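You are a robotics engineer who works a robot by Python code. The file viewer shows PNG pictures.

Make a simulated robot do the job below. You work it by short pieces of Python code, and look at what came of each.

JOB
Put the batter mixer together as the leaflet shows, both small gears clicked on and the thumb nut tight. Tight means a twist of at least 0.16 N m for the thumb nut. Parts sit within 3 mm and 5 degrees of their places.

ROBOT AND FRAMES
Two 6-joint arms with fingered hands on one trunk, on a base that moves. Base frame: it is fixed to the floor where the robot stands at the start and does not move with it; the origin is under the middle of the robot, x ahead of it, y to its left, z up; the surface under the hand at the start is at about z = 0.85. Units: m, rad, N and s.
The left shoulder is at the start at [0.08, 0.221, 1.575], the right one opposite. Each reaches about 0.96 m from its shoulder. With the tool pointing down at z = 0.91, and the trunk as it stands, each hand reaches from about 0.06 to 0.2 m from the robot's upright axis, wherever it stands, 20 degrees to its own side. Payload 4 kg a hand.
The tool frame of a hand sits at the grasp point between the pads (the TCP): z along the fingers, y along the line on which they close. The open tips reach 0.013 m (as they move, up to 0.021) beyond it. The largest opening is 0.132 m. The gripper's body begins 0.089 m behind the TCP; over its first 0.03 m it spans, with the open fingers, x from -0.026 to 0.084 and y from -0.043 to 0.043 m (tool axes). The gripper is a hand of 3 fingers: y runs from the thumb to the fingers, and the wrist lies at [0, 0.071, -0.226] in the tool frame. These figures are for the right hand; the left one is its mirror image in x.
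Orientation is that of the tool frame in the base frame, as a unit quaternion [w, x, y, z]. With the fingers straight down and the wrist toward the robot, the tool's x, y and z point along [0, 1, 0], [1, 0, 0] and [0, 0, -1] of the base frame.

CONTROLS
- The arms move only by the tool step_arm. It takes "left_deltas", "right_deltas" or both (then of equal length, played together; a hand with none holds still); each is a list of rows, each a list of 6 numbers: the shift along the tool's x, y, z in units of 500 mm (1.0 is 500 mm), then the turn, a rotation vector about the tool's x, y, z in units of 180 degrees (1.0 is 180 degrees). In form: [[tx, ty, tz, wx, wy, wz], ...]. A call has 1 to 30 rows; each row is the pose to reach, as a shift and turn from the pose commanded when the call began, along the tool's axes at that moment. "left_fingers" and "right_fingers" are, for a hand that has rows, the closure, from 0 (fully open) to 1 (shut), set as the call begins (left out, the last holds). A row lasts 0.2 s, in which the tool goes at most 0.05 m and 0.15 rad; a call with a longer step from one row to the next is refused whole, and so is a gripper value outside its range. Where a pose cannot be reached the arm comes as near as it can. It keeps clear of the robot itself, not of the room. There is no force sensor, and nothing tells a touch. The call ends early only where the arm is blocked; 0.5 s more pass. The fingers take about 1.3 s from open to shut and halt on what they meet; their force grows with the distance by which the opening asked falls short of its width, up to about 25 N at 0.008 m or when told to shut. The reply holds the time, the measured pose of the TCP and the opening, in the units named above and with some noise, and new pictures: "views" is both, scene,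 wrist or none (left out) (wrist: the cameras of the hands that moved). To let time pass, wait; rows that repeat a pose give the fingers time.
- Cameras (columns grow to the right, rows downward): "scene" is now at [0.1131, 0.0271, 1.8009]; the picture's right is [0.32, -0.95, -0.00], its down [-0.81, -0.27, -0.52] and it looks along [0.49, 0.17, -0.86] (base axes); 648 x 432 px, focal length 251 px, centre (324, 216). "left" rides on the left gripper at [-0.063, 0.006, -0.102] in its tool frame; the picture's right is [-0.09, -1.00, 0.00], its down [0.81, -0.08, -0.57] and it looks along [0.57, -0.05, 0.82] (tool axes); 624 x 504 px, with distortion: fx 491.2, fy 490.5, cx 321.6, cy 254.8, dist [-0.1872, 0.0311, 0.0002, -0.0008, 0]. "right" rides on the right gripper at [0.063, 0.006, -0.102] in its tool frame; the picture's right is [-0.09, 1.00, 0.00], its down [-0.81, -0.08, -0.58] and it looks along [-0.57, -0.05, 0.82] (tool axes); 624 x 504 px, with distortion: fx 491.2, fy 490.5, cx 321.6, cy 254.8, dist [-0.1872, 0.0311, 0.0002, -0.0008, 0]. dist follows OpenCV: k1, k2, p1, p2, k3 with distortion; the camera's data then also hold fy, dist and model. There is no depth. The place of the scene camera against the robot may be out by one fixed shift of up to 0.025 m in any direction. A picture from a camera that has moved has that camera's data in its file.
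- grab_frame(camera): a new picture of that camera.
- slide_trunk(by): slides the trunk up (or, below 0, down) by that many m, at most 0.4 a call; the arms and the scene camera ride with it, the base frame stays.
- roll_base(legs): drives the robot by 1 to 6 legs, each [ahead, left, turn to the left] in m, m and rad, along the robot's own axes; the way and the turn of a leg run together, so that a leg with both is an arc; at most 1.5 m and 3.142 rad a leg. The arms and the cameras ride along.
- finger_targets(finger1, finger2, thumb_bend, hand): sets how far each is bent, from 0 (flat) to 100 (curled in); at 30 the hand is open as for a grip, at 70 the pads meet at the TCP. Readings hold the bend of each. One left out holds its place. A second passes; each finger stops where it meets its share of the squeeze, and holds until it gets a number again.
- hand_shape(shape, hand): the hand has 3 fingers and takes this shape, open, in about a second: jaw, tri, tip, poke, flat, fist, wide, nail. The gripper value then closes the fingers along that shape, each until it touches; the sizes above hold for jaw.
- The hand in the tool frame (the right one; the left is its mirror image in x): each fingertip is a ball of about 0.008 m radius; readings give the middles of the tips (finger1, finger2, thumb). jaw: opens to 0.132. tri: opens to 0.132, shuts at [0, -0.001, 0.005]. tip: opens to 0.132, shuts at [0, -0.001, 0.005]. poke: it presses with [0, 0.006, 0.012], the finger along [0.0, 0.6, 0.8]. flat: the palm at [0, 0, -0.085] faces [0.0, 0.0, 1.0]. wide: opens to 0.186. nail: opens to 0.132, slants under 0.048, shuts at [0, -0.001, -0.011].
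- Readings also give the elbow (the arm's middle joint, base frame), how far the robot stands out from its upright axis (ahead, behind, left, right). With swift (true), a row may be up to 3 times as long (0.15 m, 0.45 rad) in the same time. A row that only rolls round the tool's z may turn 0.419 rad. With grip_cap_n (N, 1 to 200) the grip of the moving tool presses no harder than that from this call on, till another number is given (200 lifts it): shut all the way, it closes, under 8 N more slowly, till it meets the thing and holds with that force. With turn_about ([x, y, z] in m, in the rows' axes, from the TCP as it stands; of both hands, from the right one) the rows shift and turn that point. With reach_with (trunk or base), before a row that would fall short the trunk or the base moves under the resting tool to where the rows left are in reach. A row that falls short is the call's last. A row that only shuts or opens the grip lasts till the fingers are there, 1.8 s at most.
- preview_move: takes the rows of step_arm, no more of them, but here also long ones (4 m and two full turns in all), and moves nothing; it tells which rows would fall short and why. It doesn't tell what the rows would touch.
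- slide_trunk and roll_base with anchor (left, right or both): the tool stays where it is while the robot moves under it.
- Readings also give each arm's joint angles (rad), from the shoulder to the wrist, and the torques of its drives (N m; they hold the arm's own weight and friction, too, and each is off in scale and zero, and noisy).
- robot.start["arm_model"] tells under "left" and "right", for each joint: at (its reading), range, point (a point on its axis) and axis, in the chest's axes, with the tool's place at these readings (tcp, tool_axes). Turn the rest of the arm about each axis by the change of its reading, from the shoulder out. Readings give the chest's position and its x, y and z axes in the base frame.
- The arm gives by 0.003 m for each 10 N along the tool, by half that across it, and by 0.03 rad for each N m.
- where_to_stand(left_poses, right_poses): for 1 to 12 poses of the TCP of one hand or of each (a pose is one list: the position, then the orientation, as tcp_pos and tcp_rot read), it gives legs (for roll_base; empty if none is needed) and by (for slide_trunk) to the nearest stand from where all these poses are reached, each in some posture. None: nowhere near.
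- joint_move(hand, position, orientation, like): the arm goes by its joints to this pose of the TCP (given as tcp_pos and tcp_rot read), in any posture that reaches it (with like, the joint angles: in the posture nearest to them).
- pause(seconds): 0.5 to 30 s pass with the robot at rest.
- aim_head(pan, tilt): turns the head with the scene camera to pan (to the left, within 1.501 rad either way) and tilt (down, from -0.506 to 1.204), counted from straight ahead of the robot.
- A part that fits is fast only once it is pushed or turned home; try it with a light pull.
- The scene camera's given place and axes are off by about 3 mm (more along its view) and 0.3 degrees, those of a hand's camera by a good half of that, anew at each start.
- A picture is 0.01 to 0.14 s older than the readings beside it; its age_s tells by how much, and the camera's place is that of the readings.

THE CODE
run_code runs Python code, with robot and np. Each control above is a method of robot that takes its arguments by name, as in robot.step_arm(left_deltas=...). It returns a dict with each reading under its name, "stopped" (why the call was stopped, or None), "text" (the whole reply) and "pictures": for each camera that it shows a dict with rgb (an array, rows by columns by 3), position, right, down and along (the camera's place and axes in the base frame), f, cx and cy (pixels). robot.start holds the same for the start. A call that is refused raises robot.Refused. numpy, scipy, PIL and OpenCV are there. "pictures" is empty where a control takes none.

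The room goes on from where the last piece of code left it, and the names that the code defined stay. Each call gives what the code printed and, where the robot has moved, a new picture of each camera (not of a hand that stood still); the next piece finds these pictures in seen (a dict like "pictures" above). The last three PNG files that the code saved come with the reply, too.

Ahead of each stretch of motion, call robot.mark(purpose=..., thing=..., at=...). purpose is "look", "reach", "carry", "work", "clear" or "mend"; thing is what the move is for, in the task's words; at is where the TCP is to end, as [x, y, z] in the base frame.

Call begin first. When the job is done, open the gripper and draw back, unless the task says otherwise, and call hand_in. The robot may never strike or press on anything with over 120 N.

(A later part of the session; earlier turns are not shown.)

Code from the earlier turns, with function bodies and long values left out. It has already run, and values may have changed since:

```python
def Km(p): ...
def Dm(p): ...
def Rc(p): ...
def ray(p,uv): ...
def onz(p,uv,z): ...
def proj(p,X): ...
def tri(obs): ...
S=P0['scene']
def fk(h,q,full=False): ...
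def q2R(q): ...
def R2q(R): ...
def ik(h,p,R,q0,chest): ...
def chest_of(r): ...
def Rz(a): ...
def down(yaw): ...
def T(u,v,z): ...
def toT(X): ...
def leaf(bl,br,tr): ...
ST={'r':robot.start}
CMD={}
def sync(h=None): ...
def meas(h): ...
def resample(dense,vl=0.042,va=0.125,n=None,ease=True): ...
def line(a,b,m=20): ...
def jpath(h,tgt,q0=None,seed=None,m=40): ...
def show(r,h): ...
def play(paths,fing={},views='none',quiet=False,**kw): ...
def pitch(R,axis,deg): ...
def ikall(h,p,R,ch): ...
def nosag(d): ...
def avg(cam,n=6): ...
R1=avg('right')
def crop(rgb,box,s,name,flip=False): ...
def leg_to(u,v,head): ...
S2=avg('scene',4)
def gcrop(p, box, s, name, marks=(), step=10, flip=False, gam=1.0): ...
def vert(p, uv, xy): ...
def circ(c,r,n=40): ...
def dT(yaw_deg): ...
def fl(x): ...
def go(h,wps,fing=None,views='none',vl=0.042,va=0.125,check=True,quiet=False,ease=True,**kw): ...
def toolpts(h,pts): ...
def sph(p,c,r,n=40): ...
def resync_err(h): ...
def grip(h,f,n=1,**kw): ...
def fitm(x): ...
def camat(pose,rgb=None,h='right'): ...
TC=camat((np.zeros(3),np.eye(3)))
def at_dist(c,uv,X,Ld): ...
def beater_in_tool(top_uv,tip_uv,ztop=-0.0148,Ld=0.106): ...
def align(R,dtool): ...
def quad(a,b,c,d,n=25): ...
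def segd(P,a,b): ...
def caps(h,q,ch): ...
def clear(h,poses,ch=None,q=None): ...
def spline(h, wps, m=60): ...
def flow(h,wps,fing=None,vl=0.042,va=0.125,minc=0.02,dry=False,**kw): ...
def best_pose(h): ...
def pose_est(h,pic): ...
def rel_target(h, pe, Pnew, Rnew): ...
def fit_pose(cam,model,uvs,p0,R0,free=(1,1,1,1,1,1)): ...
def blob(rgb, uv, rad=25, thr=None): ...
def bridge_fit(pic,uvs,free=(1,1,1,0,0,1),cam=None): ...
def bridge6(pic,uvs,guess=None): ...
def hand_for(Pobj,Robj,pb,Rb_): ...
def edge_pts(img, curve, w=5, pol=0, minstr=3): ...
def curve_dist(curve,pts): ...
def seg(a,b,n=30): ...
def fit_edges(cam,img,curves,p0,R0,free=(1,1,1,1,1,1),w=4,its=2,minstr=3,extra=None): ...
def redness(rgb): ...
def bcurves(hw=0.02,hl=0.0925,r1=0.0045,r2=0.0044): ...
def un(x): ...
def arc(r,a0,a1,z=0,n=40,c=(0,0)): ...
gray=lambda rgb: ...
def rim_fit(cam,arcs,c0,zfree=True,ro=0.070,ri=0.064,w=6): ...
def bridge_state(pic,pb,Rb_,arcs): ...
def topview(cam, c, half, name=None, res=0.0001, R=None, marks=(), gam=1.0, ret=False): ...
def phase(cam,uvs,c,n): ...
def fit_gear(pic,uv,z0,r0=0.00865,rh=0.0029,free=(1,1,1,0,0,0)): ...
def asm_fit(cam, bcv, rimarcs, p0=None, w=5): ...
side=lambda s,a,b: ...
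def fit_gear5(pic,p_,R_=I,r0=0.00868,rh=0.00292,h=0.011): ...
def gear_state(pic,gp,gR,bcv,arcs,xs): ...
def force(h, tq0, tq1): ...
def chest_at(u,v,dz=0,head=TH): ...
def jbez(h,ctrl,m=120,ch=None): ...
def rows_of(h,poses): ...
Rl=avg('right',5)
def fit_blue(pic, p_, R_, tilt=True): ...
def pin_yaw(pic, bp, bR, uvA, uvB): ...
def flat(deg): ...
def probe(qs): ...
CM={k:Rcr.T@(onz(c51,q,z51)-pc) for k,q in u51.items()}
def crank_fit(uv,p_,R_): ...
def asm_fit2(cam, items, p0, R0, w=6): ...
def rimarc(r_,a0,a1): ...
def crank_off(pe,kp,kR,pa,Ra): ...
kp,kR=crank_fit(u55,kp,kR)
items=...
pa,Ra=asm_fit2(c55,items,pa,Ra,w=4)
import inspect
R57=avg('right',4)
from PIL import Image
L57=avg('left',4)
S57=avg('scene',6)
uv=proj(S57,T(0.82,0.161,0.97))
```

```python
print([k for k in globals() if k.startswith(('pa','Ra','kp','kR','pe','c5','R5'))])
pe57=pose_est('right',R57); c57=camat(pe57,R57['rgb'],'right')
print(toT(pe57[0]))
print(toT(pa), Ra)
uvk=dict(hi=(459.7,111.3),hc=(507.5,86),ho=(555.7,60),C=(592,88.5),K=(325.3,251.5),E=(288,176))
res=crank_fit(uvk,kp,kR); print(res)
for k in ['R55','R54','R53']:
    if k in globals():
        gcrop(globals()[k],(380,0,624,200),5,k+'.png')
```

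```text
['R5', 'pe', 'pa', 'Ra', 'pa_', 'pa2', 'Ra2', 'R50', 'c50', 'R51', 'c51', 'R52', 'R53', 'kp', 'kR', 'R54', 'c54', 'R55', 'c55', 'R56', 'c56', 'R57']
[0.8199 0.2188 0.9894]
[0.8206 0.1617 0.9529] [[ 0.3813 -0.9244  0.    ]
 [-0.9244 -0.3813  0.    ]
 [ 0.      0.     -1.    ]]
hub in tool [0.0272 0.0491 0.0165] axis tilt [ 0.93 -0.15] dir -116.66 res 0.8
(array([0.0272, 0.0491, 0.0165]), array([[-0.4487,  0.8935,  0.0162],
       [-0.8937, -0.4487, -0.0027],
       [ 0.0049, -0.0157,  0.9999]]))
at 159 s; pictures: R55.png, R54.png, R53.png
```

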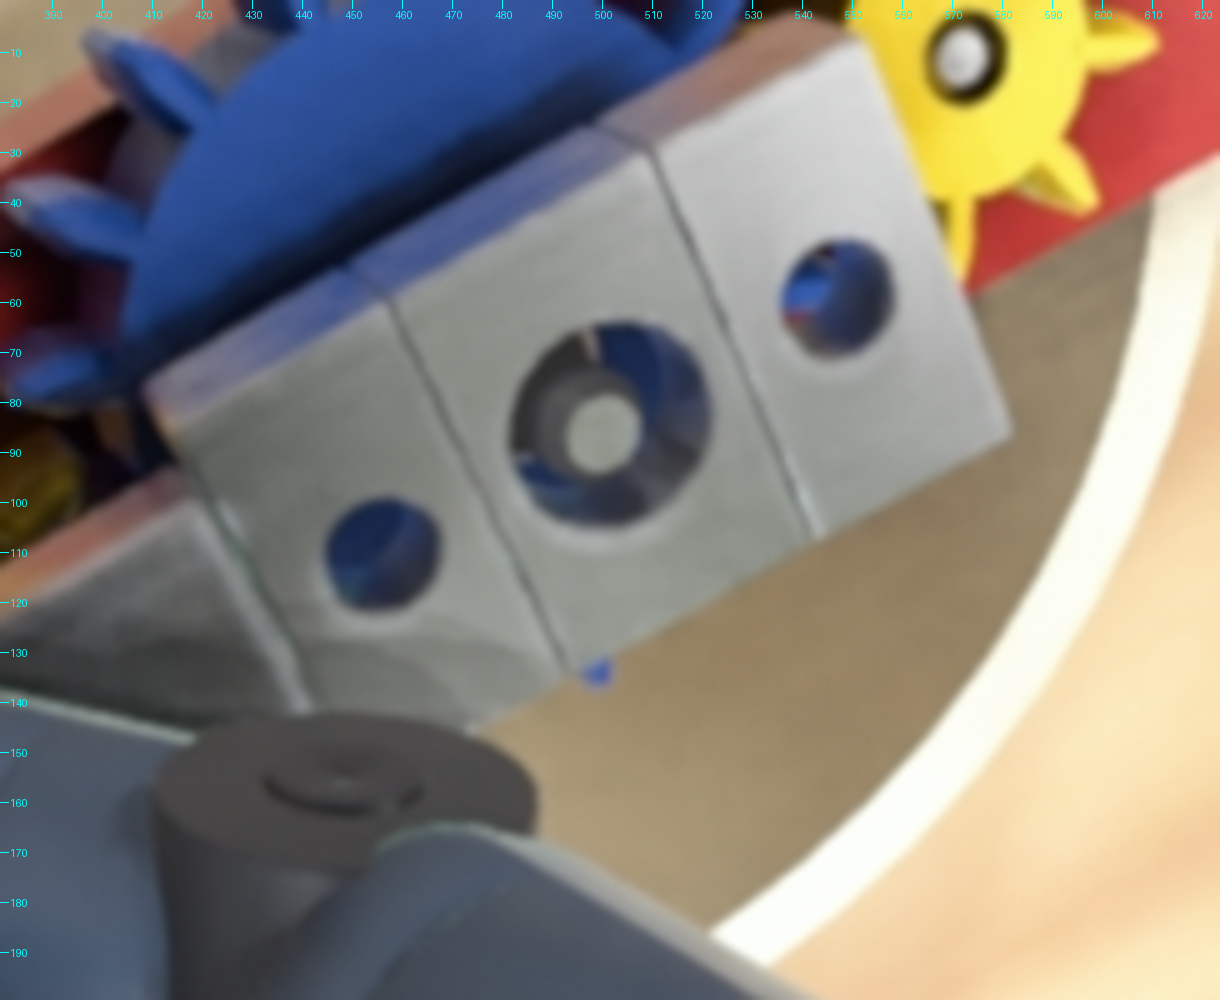

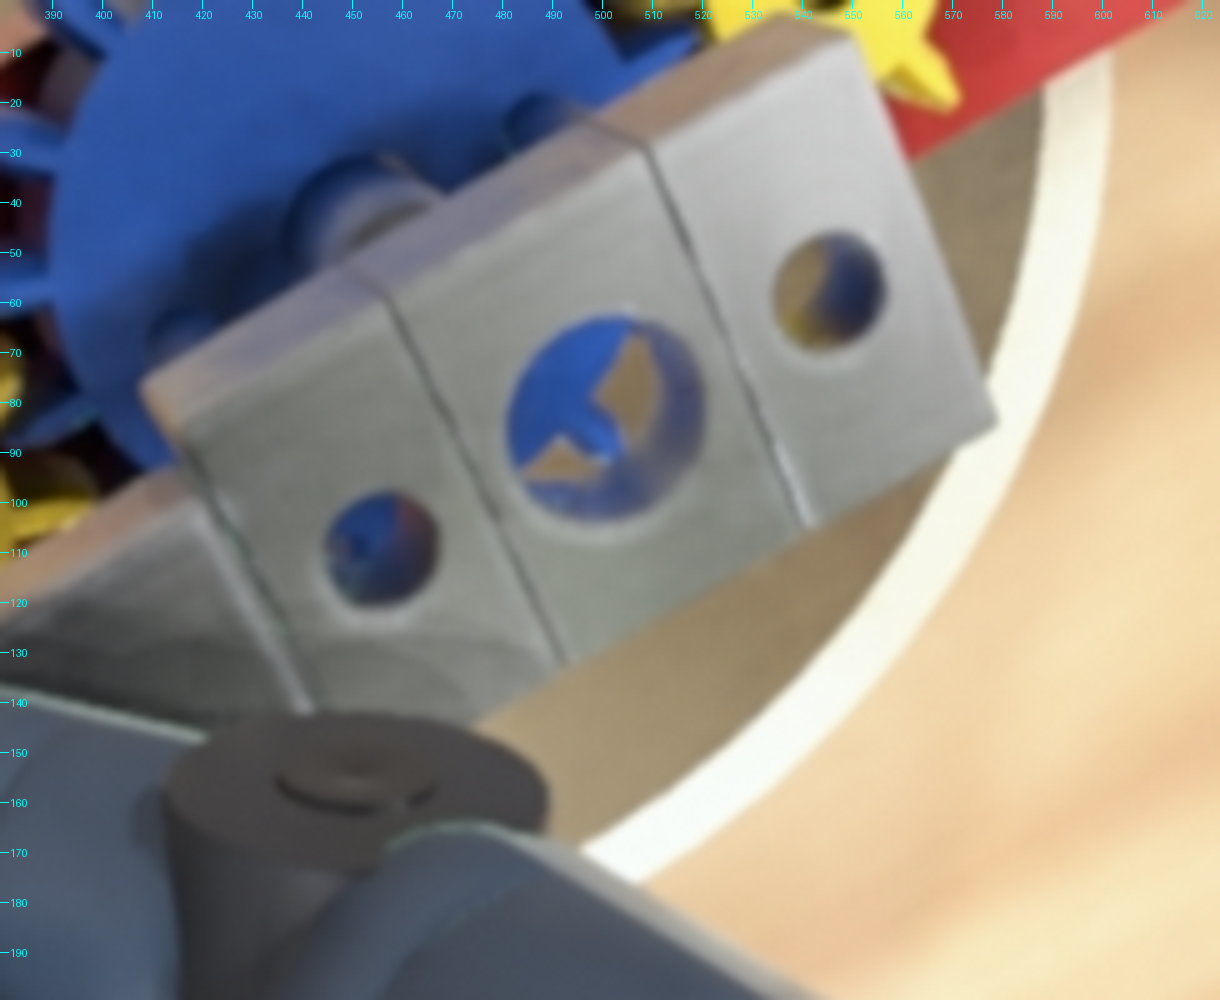

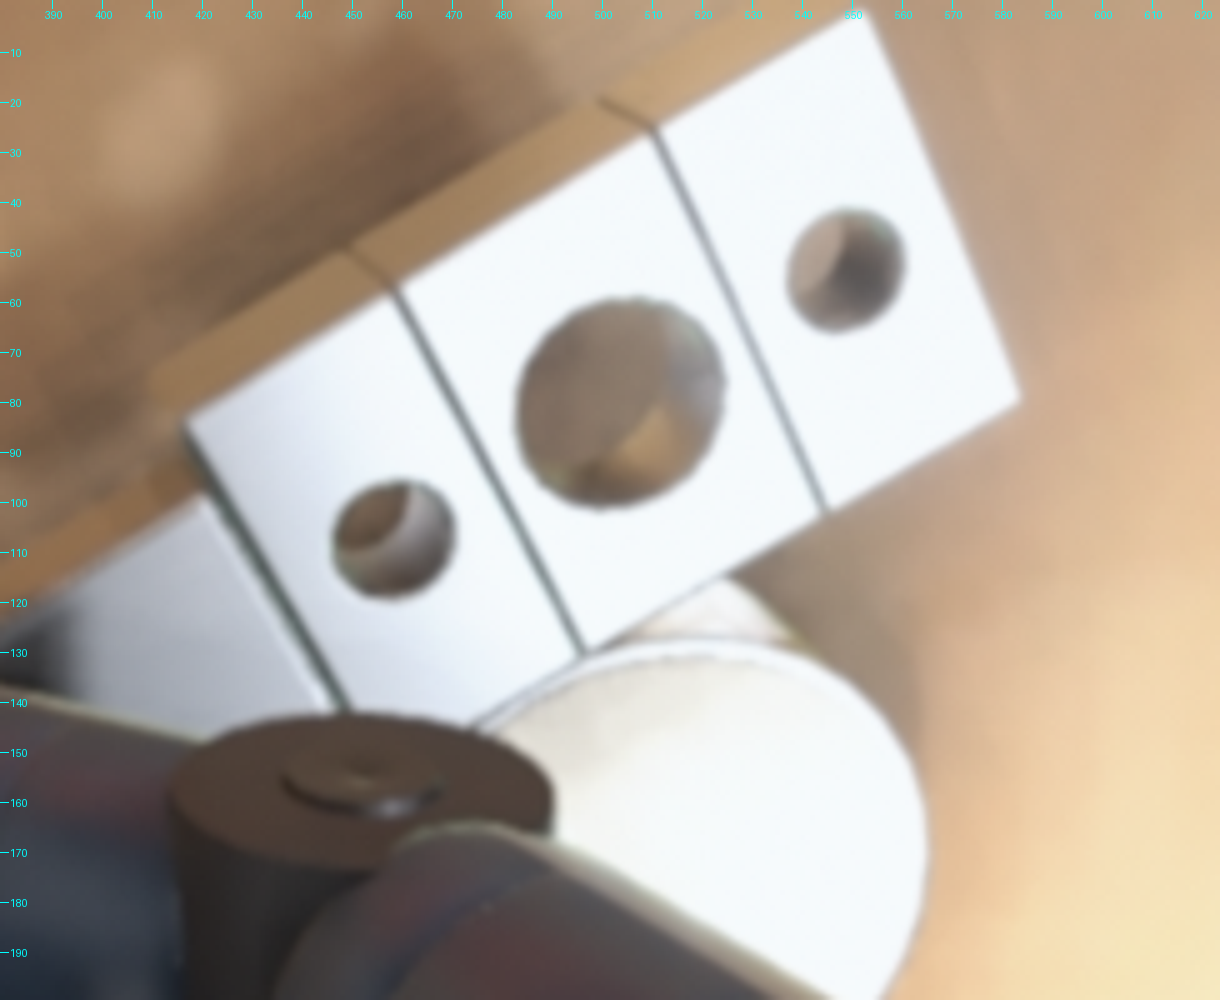

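```python
kp2,kR2=res
print(crank_off(pe57,kp2,kR2,pa,Ra))
Pk=pe57[0]+pe57[1]@kp2; Rk=pe57[1]@kR2
print('hub',toT(Pk), 'in bridge', Ra.T@(Pk-pa)); print(Ra.T@Rk)
def B(x): return pa+(Ra@np.array(x).T).T
def Kf(x): return Pk+(Rk@np.array(x).T).T
from PIL import ImageDraw
def overlay(cam,box,s,name,curves,gam=1.0):
    im=(255*(np.clip(cam['rgb'],0,255)/255)**gam).astype(np.uint8)
    im=Image.fromarray(im).crop(box).resize(((box[2]-box[0])*s,(box[3]-box[1])*s),Image.BICUBIC)
    d=ImageDraw.Draw(im)
    for X,col in curves:
        uv=proj(cam,X)
        for u,v in uv:
            x=(u+0.5-box[0])*s; y=(v+0.5-box[1])*s
            d.ellipse([x-1.2,y-1.2,x+1.2,y+1.2],fill=col)
    im.save(name)
def cz(c,r,n=40):
    a=np.linspace(0,2*np.pi,n); return np.array(c)+r*np.c_[np.cos(a),np.sin(a),0*a]
cur=[(B(cz([0,0,-0.032],0.002)),'lime'),(B(cz([0,0,-0.0215],0.005)),'yellow'),(B(cz([0.0136,0,-0.0192],0.002)),'red'),(B(cz([-0.0136,0,-0.0192],0.002)),'red'),(B(cz([0.036,0,-0.0112],0.0029)),'red'),
 (Kf(cz([0,0,0],0.0055)),'cyan'),(Kf(cz([0.0136,0,0],0.003)),'cyan'),(Kf(cz([-0.0136,0,0],0.003)),'cyan'),(Kf(cz([0.0136,0,0.0095],0.003)),'magenta'),(Kf(cz([-0.0136,0,0.0095],0.003)),'magenta')]
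overlay(c57,(400,0,624,170),6,'o57.png',cur,0.7)
```

```text
hub top - bridge top [ 0.6921 -0.207  24.5907] hub bottom [ 0.6689 -1.0294 15.1264] rot [-4.9662  0.1427  0.0624]
None
hub [0.8212 0.1615 0.9774] in bridge [ 0.0002 -0.0007 -0.0246]
[[-0.9962 -0.001   0.0866]
 [ 0.0012 -1.      0.0014]
 [ 0.0866  0.0015  0.9962]]
at 159 s; pictures: o57.png
```

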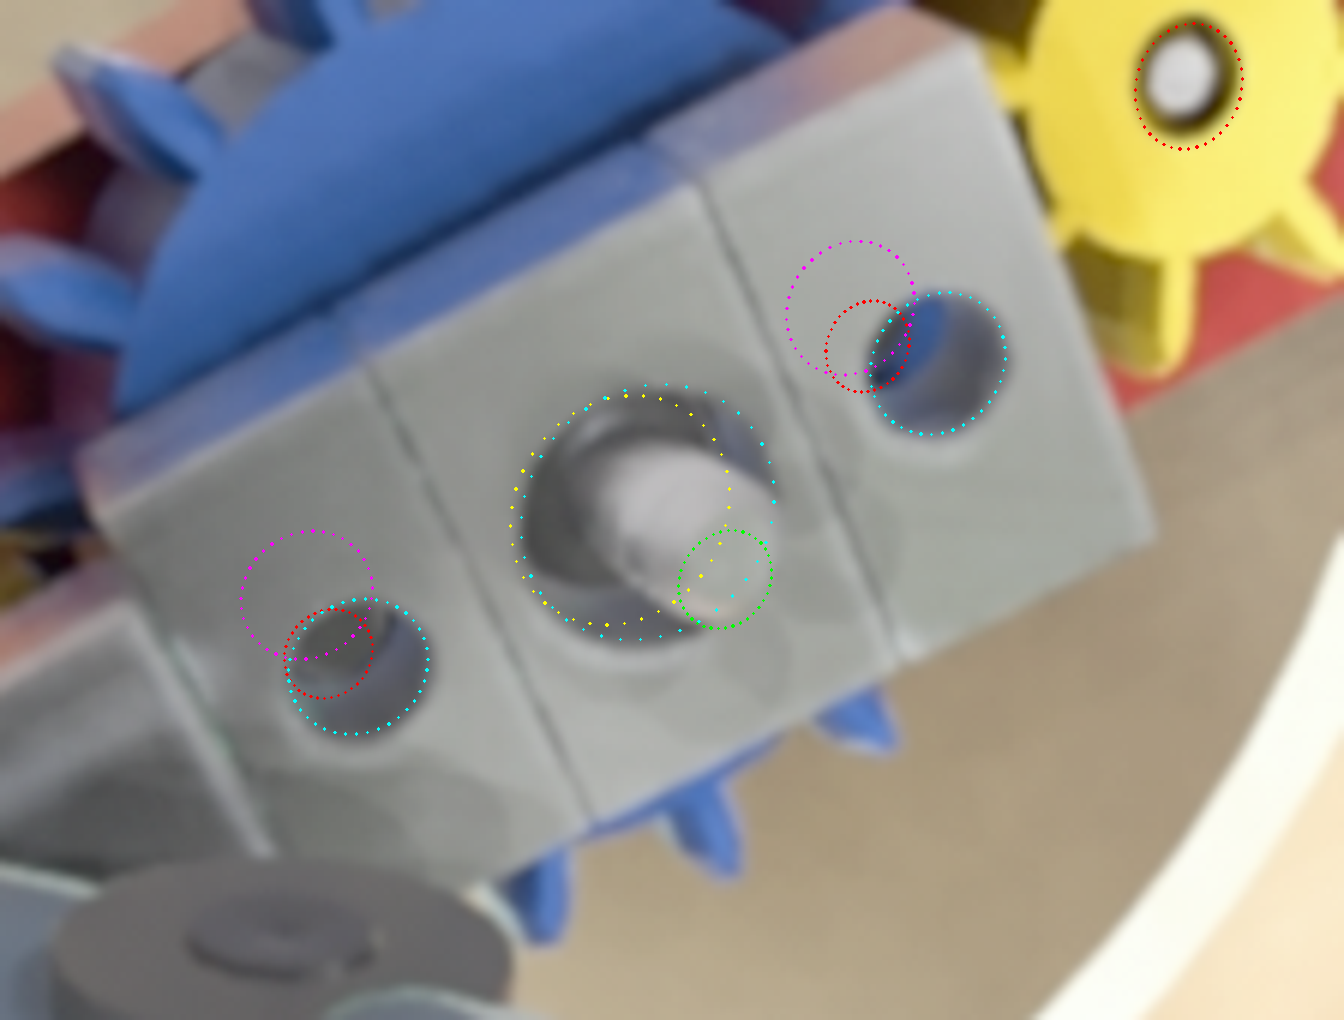

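```python
from scipy.spatial.transform import Rotation as Rot
p0,R0=CMD['right']
print(np.degrees(Rot.from_matrix(dT(243).T@R0).as_rotvec()))
robot.mark(purpose='clear',thing='crank',at=list(T(0.8206,0.1617,1.022)))
r=grip('right',0.74,3)
print(r['right_finger_gap'], r['right_fingertips'])
R58=avg('right',3)
gcrop(R58,(260,0,624,300),3,'r58.png')
```

```text
[-4.6243  1.0916  0.21  ]
right T [0.8196 0.2188 0.9893] err mm [-0.2004  0.0767  1.1748] rot err [-0.05 -0.1  -0.12] gap 0.0348 q [-0.778, 0.532, 0.0, 1.004, 0.206, -0.946, 2.744] stopped None
0.0348 [[0.0122, 0.0251, 0.0048], [-0.0126, 0.0261, 0.006], [0.0004, -0.0255, 0.004]]
at 160 s; pictures: scene, right, r58.png
```

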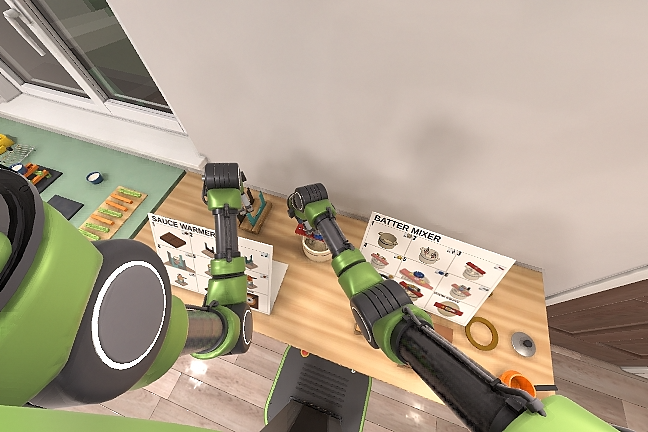

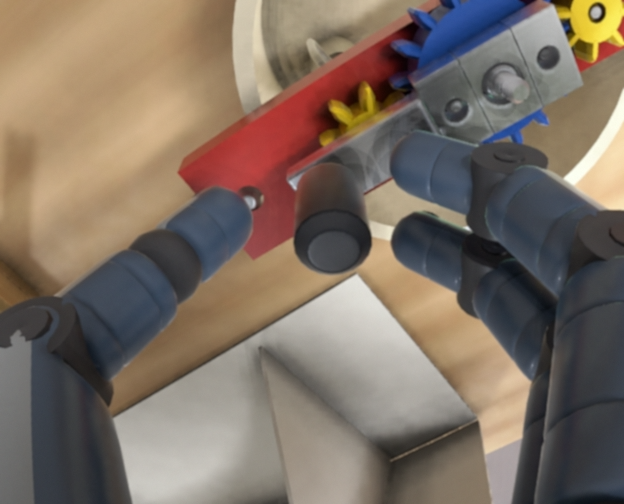

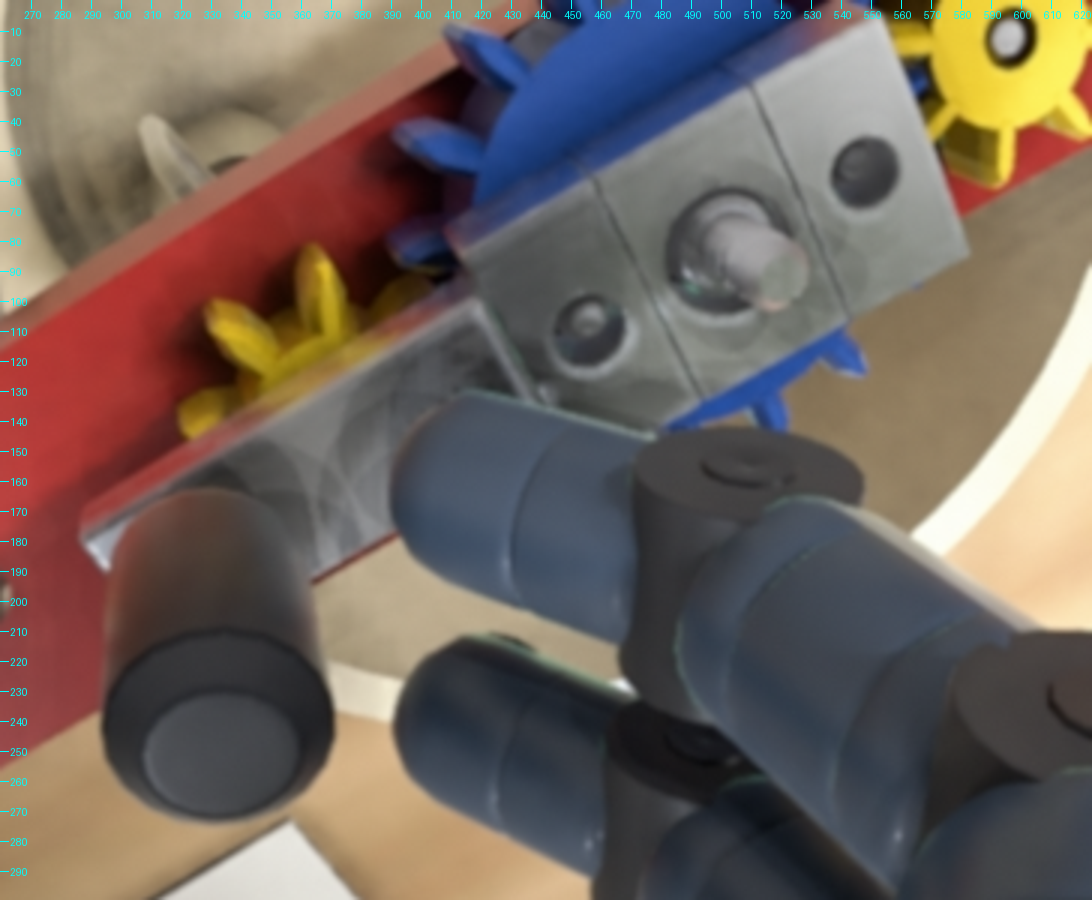

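```python
pe58=pose_est('right',R58); c58=camat(pe58,R58['rgb'],'right')
gcrop(R58,(400,0,624,170),6,'r58c.png',gam=0.7)
gcrop(R58,(270,150,390,290),6,'r58d.png',gam=0.6)
```

```text
at 160 s; pictures: r58c.png, r58d.png
```

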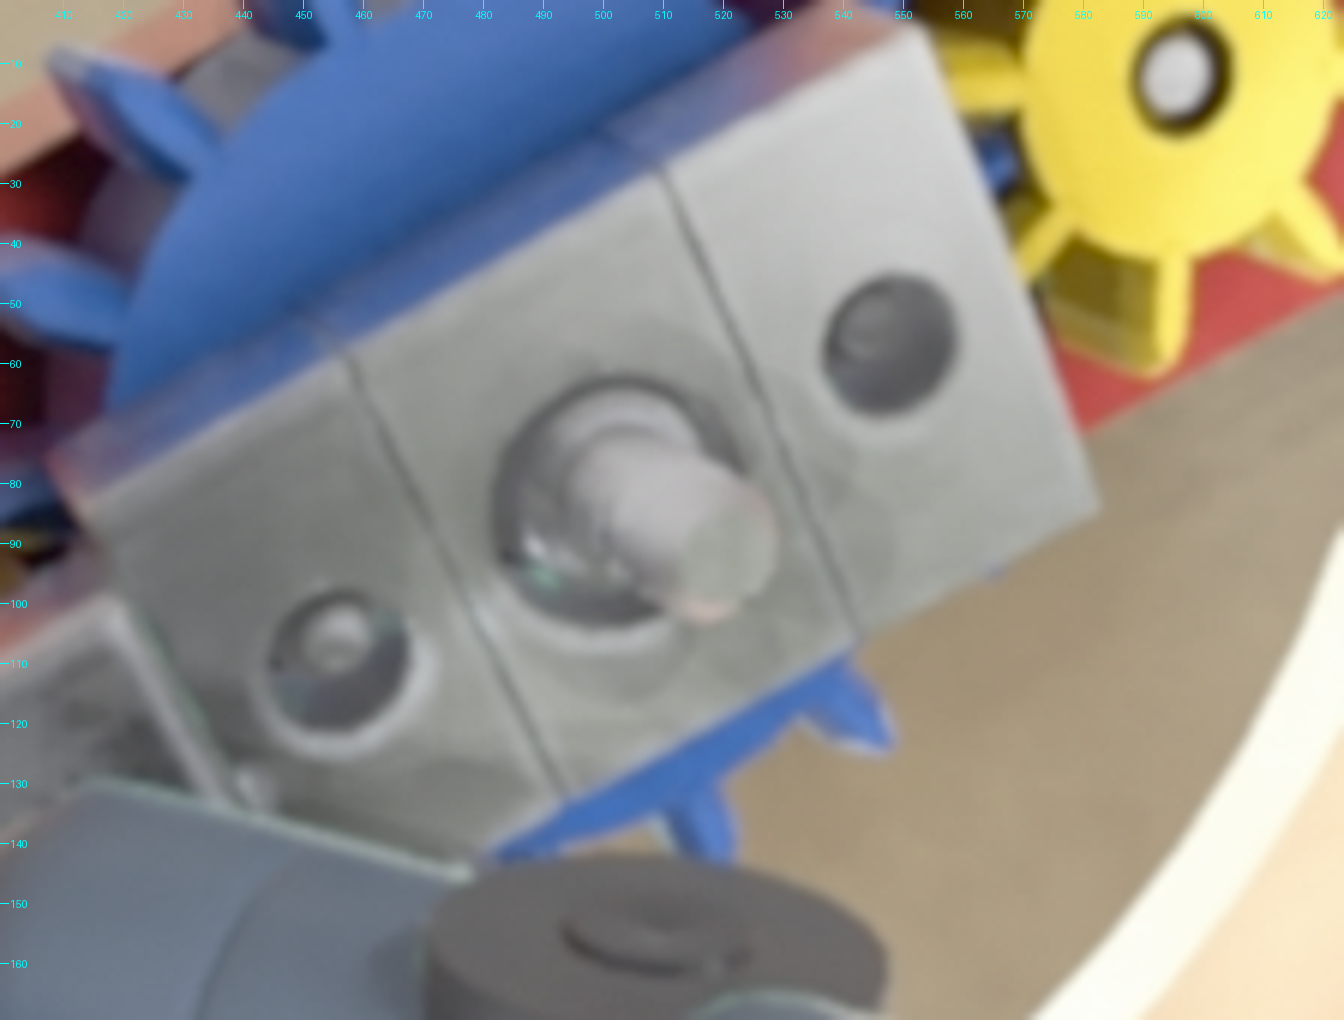

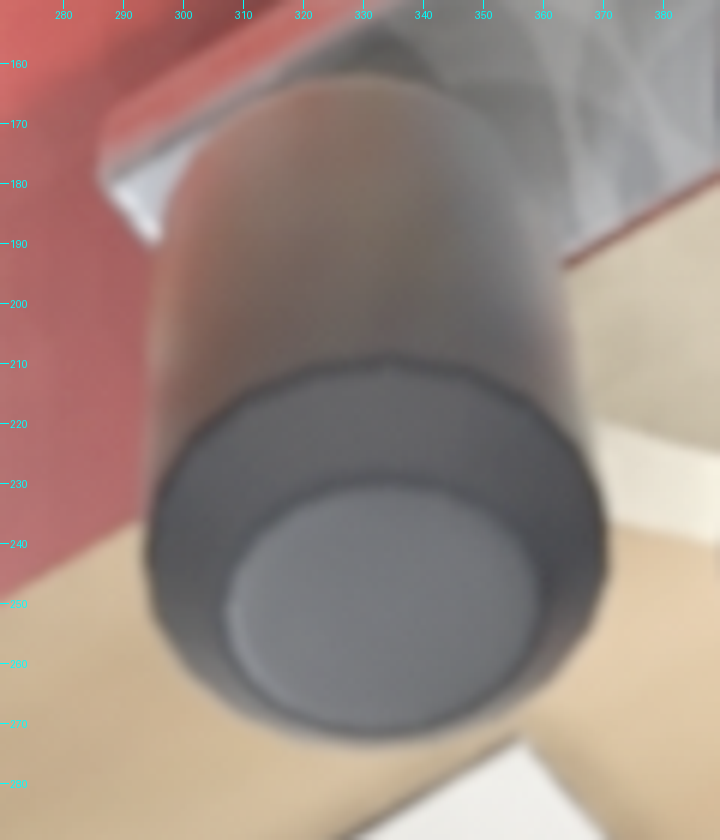

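```python
uvk=dict(hi=(455.8,109.7),hc=(502.5,83),ho=(547.6,57),C=(583,84.7),K=(333,250.5),E=(287,179.5))
kp3,kR3=crank_fit(uvk,kp2,kR2)
crank_off(pe58,kp3,kR3,pa,Ra)
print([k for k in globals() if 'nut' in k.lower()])
print(ST['r']['right_joint angles'], ST['r']['robot x, y, heading'], ST['r']['head pan, tilt'])
S58=avg('scene',8)
uv=proj(S58,T(0.842,-0.479,0.856))[0]; print(uv)
gcrop(S58,(int(uv[0])-40,int(uv[1])-30,int(uv[0])+40,int(uv[1])+30),12,'s58.png')
```

```text
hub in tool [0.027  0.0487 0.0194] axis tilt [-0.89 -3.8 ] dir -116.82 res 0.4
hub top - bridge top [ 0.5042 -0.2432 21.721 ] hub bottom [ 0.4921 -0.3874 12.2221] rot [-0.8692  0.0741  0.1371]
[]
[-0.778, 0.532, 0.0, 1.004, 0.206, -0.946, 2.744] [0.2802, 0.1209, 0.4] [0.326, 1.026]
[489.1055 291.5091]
at 160 s; pictures: s58.png
```

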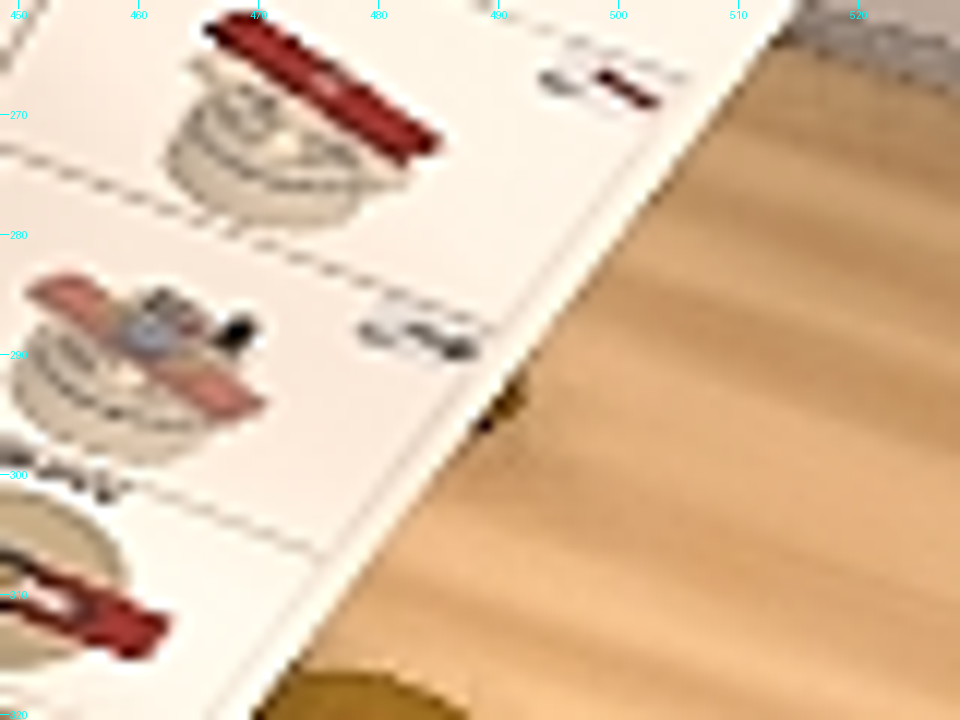

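```python
print(ST['r']["right joints allow a turn about the tool's z of"], ST['r']['stands out'], ST['r']['trunk travel left (down, up)'])
for k,v in robot.start['arm_model']['right'].items(): print(k,v)
ct=dict(TC); 
def onx(cam,uv,x):
    d=ray(cam,uv); 
    if isinstance(d,tuple): d=d[1]
    d=np.array(d).reshape(-1); o=np.array(cam['position'])
    return o+d*(x-o[0])/d[0]
print(type(TC), {k:v for k,v in TC.items() if k!='rgb'})
gcrop(R58,(0,150,320,504),3,'r58e.png',gam=0.7,step=20)
gcrop(R58,(360,100,624,400),3,'r58f.png',gam=0.7,step=20)
```

```text
[0.175, -1.047] [0.595, 0.29, 0.489, 0.32] [-0.827, 0.013]
at [-0.403, 0.7107, 0.0, 0.67195, 0.28292, -2.02161, 0.44227]
range [[-1.8675, 1.8675], [-1.15192, 2.16421], [0.0, 0.0], [0.03491, 2.56563], [-2.86234, 2.86234], [-2.00713, 2.00713], [-3.00197, 3.00197]]
point [[0.0741, -0.222, 0.1039], [0.0744, -0.2219, 0.0003], [0.1422, -0.193, -0.0847], [0.3268, -0.1145, -0.2582], [0.4194, -0.0751, -0.3156], [0.6297, 0.0146, -0.3583], [0.585, 0.0146, -0.4122]]
axis [[0.0035, 0.0007, -1.0], [0.3922, -0.9199, 0.0008], [0.0, 0.0, 0.0], [0.3922, -0.9199, 0.0008], [0.9043, 0.3854, -0.1835], [0.3296, -0.9036, -0.2737], [-0.6383, 0.0004, -0.7698]]
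slides [False, False, False, False, False, False, False]
tcp [0.5604, 0.0147, -0.5843]
tool_axes [[0.0, 1.0, 0.0005], [1.0, 0.0, 0.0059], [0.0059, 0.0005, -1.0]]
<class 'dict'> {'position': array([ 0.0633,  0.006 , -0.1024]), 'right': array([-0.0914,  0.9958,  0.0003]), 'down': array([-0.8145, -0.0746, -0.5754]), 'along': array([-0.573 , -0.0528,  0.8179]), 'f': 491.2, 'cx': 321.6, 'cy': 254.8, 'fy': 490.5, 'dist': array([-0.1872,  0.0311,  0.0002, -0.0008,  0.    ]), 'model': 'radial', 'age_s': 0.032}
at 160 s; pictures: r58e.png, r58f.png
```

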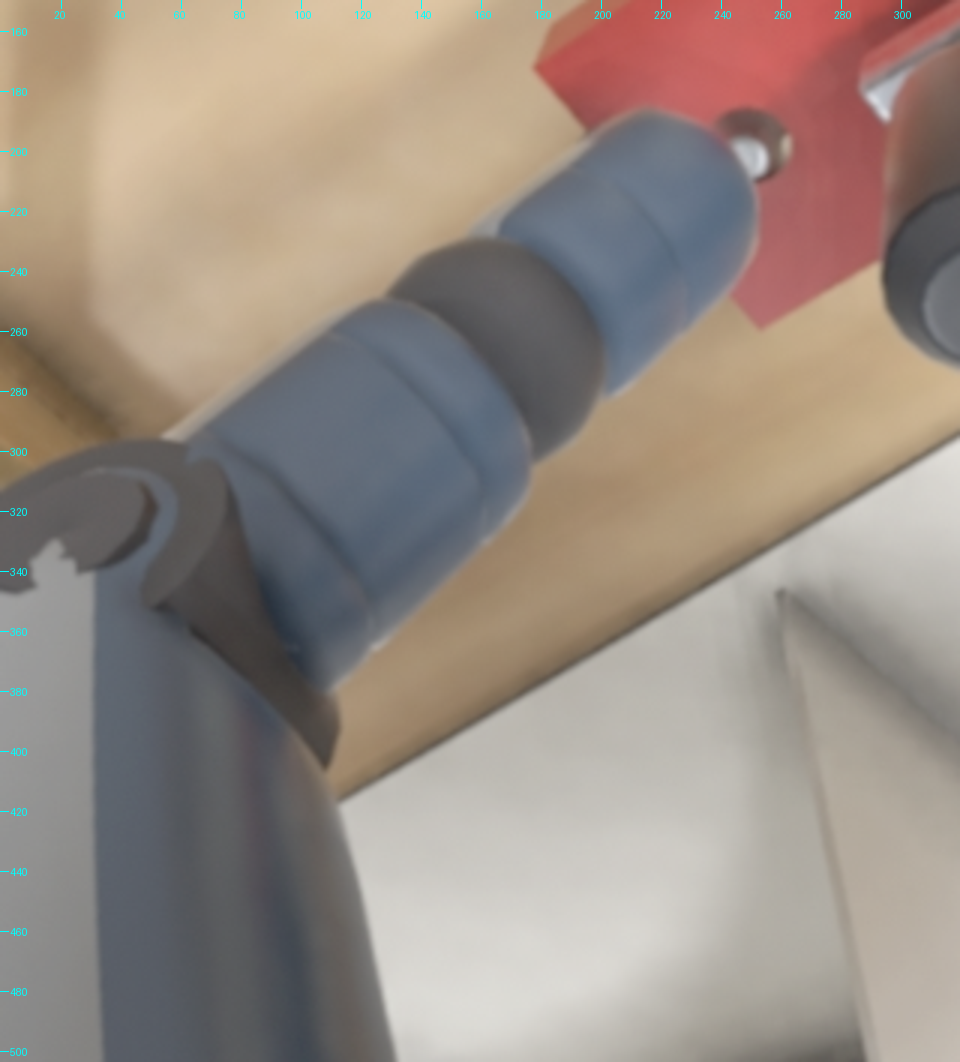

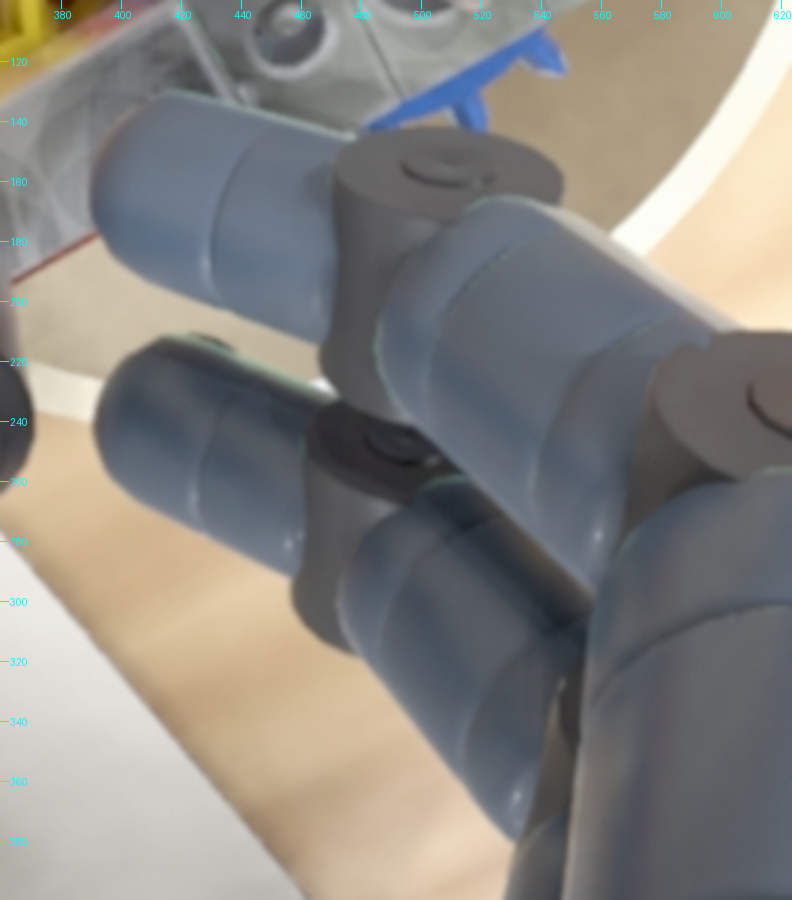

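```python
print(ray(TC,(222,215)))
for n,uv,x in [('thumb tip',(221,216),0),('thumb j2',(164,266),0),('thumb j1 cap',(27,322),0.0115),('f1 tip',(420,161),0.012),('f1 j2 cap',(510,156),0.0215),('f1 j1 cap',(628,233),0.023)]:
    print(n,np.round(onx(TC,uv,x)*1000,1))
# 57 (closed on knob)
for n,uv,x in [('thumb tip',(266,212),0),('thumb j2',(214,260),0),('thumb j1 cap',(67,313),0.0115),('f1 tip',(362,168),0.012),('f1 j2 cap',(447,156),0.0215),('f1 j1 cap',(575,229),0.023)]:
    print(n,np.round(onx(TC,uv,x)*1000,1))
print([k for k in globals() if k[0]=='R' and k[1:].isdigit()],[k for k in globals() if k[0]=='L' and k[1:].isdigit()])
```

```text
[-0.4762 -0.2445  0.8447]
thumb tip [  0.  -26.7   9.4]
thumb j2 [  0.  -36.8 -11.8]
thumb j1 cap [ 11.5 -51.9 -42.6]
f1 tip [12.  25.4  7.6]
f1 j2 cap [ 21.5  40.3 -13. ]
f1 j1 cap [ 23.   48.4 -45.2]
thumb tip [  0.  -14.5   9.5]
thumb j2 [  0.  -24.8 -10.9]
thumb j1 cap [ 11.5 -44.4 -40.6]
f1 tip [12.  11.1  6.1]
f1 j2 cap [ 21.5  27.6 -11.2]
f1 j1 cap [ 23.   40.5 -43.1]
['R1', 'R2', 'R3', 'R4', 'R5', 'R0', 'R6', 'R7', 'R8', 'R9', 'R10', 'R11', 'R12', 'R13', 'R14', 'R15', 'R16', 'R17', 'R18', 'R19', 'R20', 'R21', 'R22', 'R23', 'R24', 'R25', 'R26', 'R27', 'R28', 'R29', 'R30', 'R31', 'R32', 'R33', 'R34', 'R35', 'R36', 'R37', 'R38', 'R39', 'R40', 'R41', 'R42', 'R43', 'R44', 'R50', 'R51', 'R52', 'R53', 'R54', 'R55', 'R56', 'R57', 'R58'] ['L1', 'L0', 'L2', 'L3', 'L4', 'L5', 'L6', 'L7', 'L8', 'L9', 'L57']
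at 160 s; pictures: none, as the robot has not moved
```

```python
N0=T(0.842,-0.479,0.856)
tiles=[]
for k,v in list(globals().items()):
    if isinstance(v,dict) and 'rgb' in v and 'position' in v and v.get('rgb') is not None and k not in('ct',):
        try:
            d=(N0-np.array(v['position']))@np.array(v['along'])
            if d<0.03: continue
            uv=proj(v,N0)[0]; H,W=v['rgb'].shape[:2]
            if 5<uv[0]<W-5 and 5<uv[1]<H-5:
                print(k,np.round(uv),'mm/px',round(d/v['f']*1000,2), np.round(toT(np.array(v['position'])),2))
        except Exception as e: pass
```

```text
S [408. 182.] mm/px 4.78 [ 0.11 -0.02  1.8 ]
S1 [408. 181.] mm/px 4.8 [ 0.11 -0.02  1.8 ]
L1 [ 37. 321.] mm/px 1.52 [0.33 0.17 1.17]
R1 [401. 343.] mm/px 1.54 [ 0.14 -0.36  1.18]
S2 [525. 283.] mm/px 3.79 [0.34 0.15 1.8 ]
Rl [295. 194.] mm/px 0.78 [ 0.63 -0.26  1.09]
S57 [489. 292.] mm/px 3.72 [0.42 0.03 1.8 ]
S58 [489. 292.] mm/px 3.72 [0.42 0.03 1.8 ]
at 160 s; pictures: none, as the robot has not moved
```

```python
gcrop(Rl,(255,160,335,230),12,'n1.png')
gcrop(R1,(371,318,431,368),14,'n2.png')
gcrop(S2,(500,263,550,303),16,'n3.png')
print({k:Rl[k] for k in ['position','along']})
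```

```text
{'position': array([0.6809, 0.013 , 1.0893]), 'along': array([ 0.7496, -0.4167, -0.5142])}
at 160 s; pictures: n1.png, n2.png, n3.png
```

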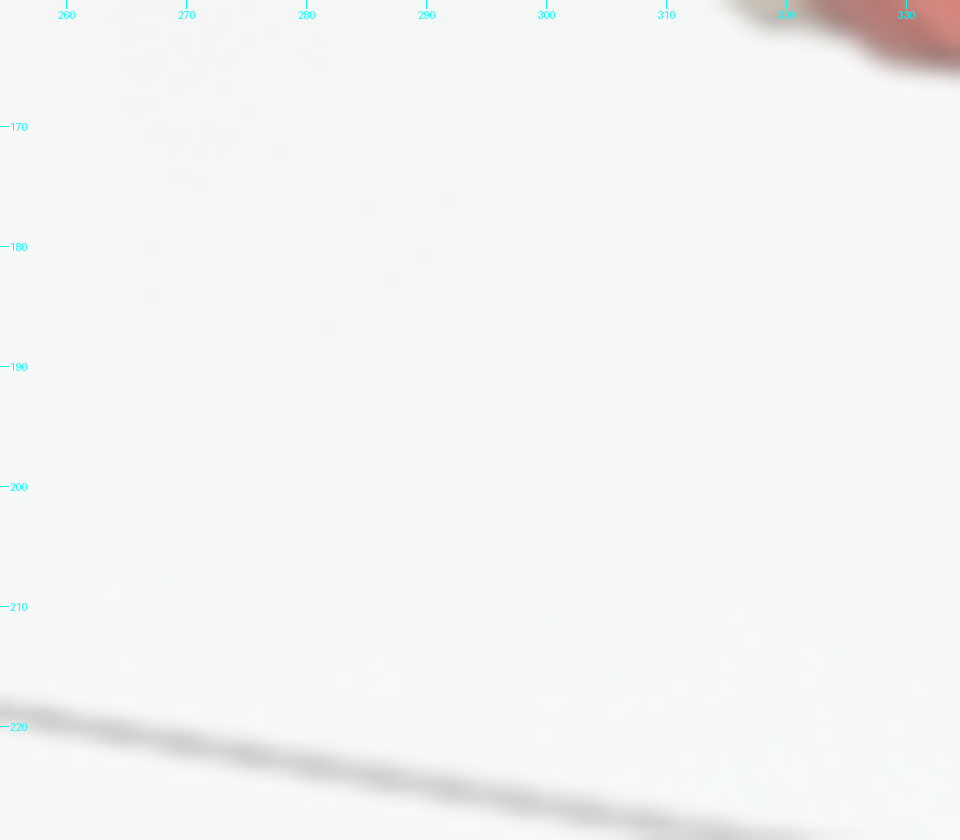

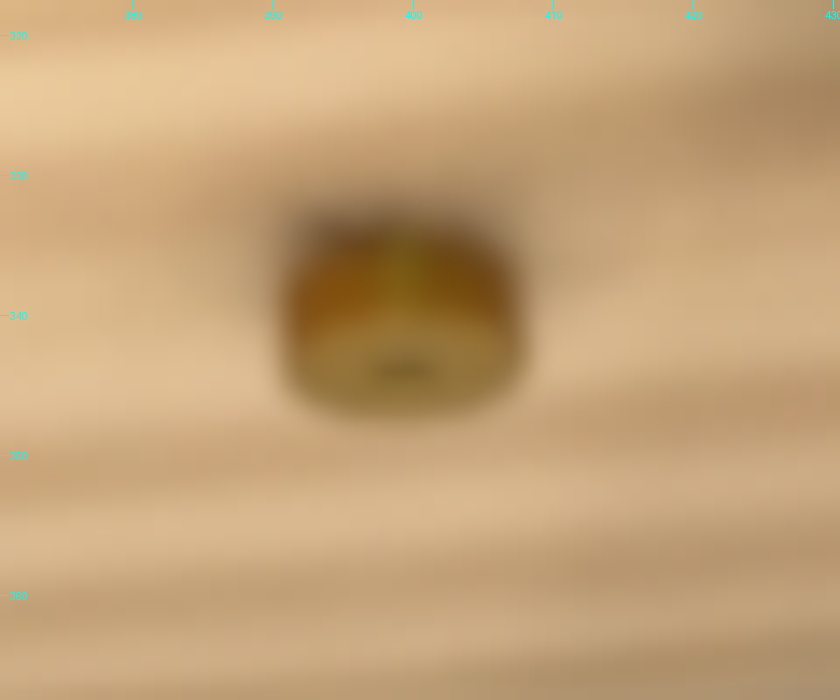

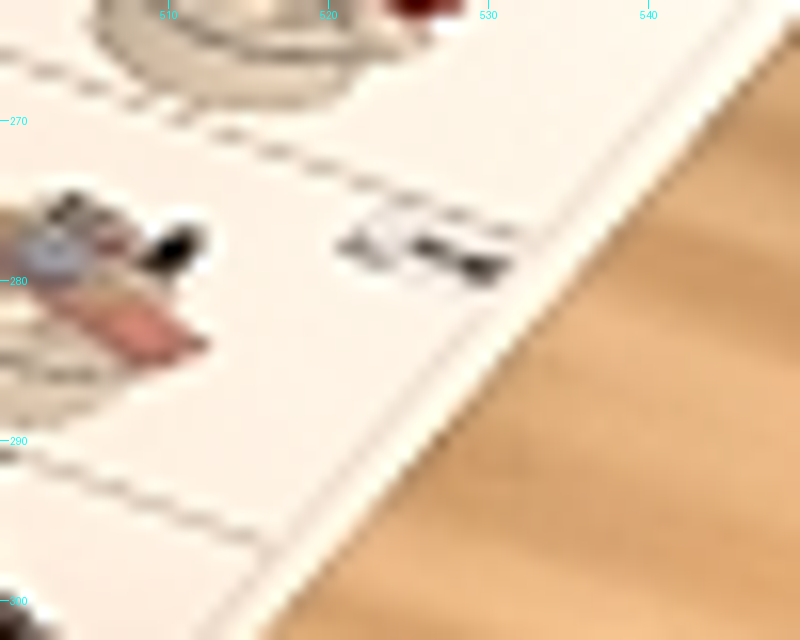

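```python
Image.fromarray(np.clip(Rl['rgb'],0,255).astype(np.uint8)).resize((1248,1008),Image.LANCZOS).save('rl.png')
print(toT(onz(R1,(399.3,343.8),0.8615)), toT(onz(S,(408,182),0.856)))
uv=proj(S,N0)[0]
gcrop(S,(393,170,423,194),30,'n4.png')
p0,R0=CMD['right']
ctrl=[(p0,R0),(T(0.82,0.219,1.06),dT(243)),(T(0.80,0.20,1.07),dT(243)),(T(0.62,0.05,1.05),dT(235)),(T(0.62,-0.30,1.05),dT(215)),(T(0.70,-0.53,1.05),dT(210)),(T(0.84,-0.52,1.03),dT(215)),(T(0.84,-0.481,0.93),dT(215))]
try:
    print(flow('right',ctrl[1:],dry=True))
except Exception as e: print('ERR',e)
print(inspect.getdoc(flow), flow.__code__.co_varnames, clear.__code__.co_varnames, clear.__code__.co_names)
```

```text
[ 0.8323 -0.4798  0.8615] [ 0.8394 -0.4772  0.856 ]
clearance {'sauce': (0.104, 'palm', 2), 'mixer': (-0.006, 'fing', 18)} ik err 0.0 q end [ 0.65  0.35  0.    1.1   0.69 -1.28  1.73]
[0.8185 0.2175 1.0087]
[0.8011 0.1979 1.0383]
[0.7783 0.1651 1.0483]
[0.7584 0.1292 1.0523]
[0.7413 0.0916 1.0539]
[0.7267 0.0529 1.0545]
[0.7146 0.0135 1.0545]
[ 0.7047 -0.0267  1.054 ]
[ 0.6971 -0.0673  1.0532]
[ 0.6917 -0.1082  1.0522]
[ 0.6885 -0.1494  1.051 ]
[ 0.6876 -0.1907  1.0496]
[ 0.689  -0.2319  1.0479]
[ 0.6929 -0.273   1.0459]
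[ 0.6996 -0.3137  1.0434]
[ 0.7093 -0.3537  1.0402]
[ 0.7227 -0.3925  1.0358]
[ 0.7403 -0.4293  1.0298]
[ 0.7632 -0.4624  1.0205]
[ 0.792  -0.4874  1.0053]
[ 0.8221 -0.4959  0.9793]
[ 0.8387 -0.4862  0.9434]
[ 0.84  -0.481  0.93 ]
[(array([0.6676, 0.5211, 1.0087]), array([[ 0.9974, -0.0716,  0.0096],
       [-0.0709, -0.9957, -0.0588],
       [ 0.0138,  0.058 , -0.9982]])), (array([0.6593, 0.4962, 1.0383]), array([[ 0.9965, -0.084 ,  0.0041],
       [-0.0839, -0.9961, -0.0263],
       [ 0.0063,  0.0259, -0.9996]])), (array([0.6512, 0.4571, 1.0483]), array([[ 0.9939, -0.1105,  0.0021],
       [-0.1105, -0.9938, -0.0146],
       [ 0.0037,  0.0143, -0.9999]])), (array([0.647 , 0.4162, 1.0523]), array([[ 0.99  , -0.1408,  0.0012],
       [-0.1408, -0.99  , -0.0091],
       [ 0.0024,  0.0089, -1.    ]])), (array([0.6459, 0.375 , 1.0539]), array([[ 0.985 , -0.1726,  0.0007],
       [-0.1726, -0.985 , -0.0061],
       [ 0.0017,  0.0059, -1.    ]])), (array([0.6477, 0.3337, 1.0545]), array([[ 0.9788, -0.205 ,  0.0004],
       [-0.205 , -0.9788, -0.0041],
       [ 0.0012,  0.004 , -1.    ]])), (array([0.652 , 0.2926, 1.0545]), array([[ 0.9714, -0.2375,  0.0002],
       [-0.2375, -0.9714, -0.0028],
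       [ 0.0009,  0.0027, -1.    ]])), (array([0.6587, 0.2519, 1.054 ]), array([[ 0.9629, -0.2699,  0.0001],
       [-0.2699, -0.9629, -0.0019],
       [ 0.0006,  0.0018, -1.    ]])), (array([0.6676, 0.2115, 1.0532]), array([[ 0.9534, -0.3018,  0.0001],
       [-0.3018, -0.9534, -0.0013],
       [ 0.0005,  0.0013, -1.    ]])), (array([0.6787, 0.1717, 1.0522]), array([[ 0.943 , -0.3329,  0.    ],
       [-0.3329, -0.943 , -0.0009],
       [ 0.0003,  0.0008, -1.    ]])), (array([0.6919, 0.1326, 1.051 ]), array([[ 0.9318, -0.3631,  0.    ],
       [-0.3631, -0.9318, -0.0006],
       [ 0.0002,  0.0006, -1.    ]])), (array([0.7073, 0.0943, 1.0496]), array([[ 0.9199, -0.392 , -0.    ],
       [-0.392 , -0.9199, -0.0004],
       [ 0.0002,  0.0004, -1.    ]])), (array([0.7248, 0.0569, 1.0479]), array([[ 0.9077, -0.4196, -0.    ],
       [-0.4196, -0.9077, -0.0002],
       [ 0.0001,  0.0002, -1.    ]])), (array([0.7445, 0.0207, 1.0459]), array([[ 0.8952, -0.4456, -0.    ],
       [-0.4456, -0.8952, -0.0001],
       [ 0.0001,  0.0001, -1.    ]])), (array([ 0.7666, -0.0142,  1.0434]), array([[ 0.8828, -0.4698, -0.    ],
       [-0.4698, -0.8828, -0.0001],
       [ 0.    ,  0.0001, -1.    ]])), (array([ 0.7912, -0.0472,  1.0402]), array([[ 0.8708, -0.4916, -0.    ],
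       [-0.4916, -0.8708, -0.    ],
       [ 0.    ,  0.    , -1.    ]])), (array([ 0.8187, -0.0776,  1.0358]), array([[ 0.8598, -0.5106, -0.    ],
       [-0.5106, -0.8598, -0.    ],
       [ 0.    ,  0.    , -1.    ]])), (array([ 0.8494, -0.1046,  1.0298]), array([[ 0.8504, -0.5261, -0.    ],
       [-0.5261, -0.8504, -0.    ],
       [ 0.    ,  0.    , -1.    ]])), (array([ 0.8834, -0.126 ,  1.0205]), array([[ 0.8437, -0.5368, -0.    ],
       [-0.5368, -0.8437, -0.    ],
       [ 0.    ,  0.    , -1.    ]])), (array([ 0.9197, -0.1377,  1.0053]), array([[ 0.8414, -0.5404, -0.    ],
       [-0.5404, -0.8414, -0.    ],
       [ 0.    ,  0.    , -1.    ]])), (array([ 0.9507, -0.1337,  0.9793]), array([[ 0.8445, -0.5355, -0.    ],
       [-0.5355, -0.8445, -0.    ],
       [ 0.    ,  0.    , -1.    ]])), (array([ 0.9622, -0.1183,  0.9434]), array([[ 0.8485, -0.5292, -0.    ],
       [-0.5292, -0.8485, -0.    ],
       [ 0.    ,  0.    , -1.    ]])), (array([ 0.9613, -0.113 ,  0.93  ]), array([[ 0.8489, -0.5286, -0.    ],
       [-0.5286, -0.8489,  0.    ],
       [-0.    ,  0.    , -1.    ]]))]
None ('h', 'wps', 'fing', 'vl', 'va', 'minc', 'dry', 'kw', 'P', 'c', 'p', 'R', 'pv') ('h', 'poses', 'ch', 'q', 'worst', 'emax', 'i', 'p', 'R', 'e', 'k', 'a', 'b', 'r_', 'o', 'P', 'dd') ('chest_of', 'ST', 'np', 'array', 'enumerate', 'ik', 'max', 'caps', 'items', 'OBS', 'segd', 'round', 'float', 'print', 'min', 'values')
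at 160 s; pictures: rl.png, n4.png
```

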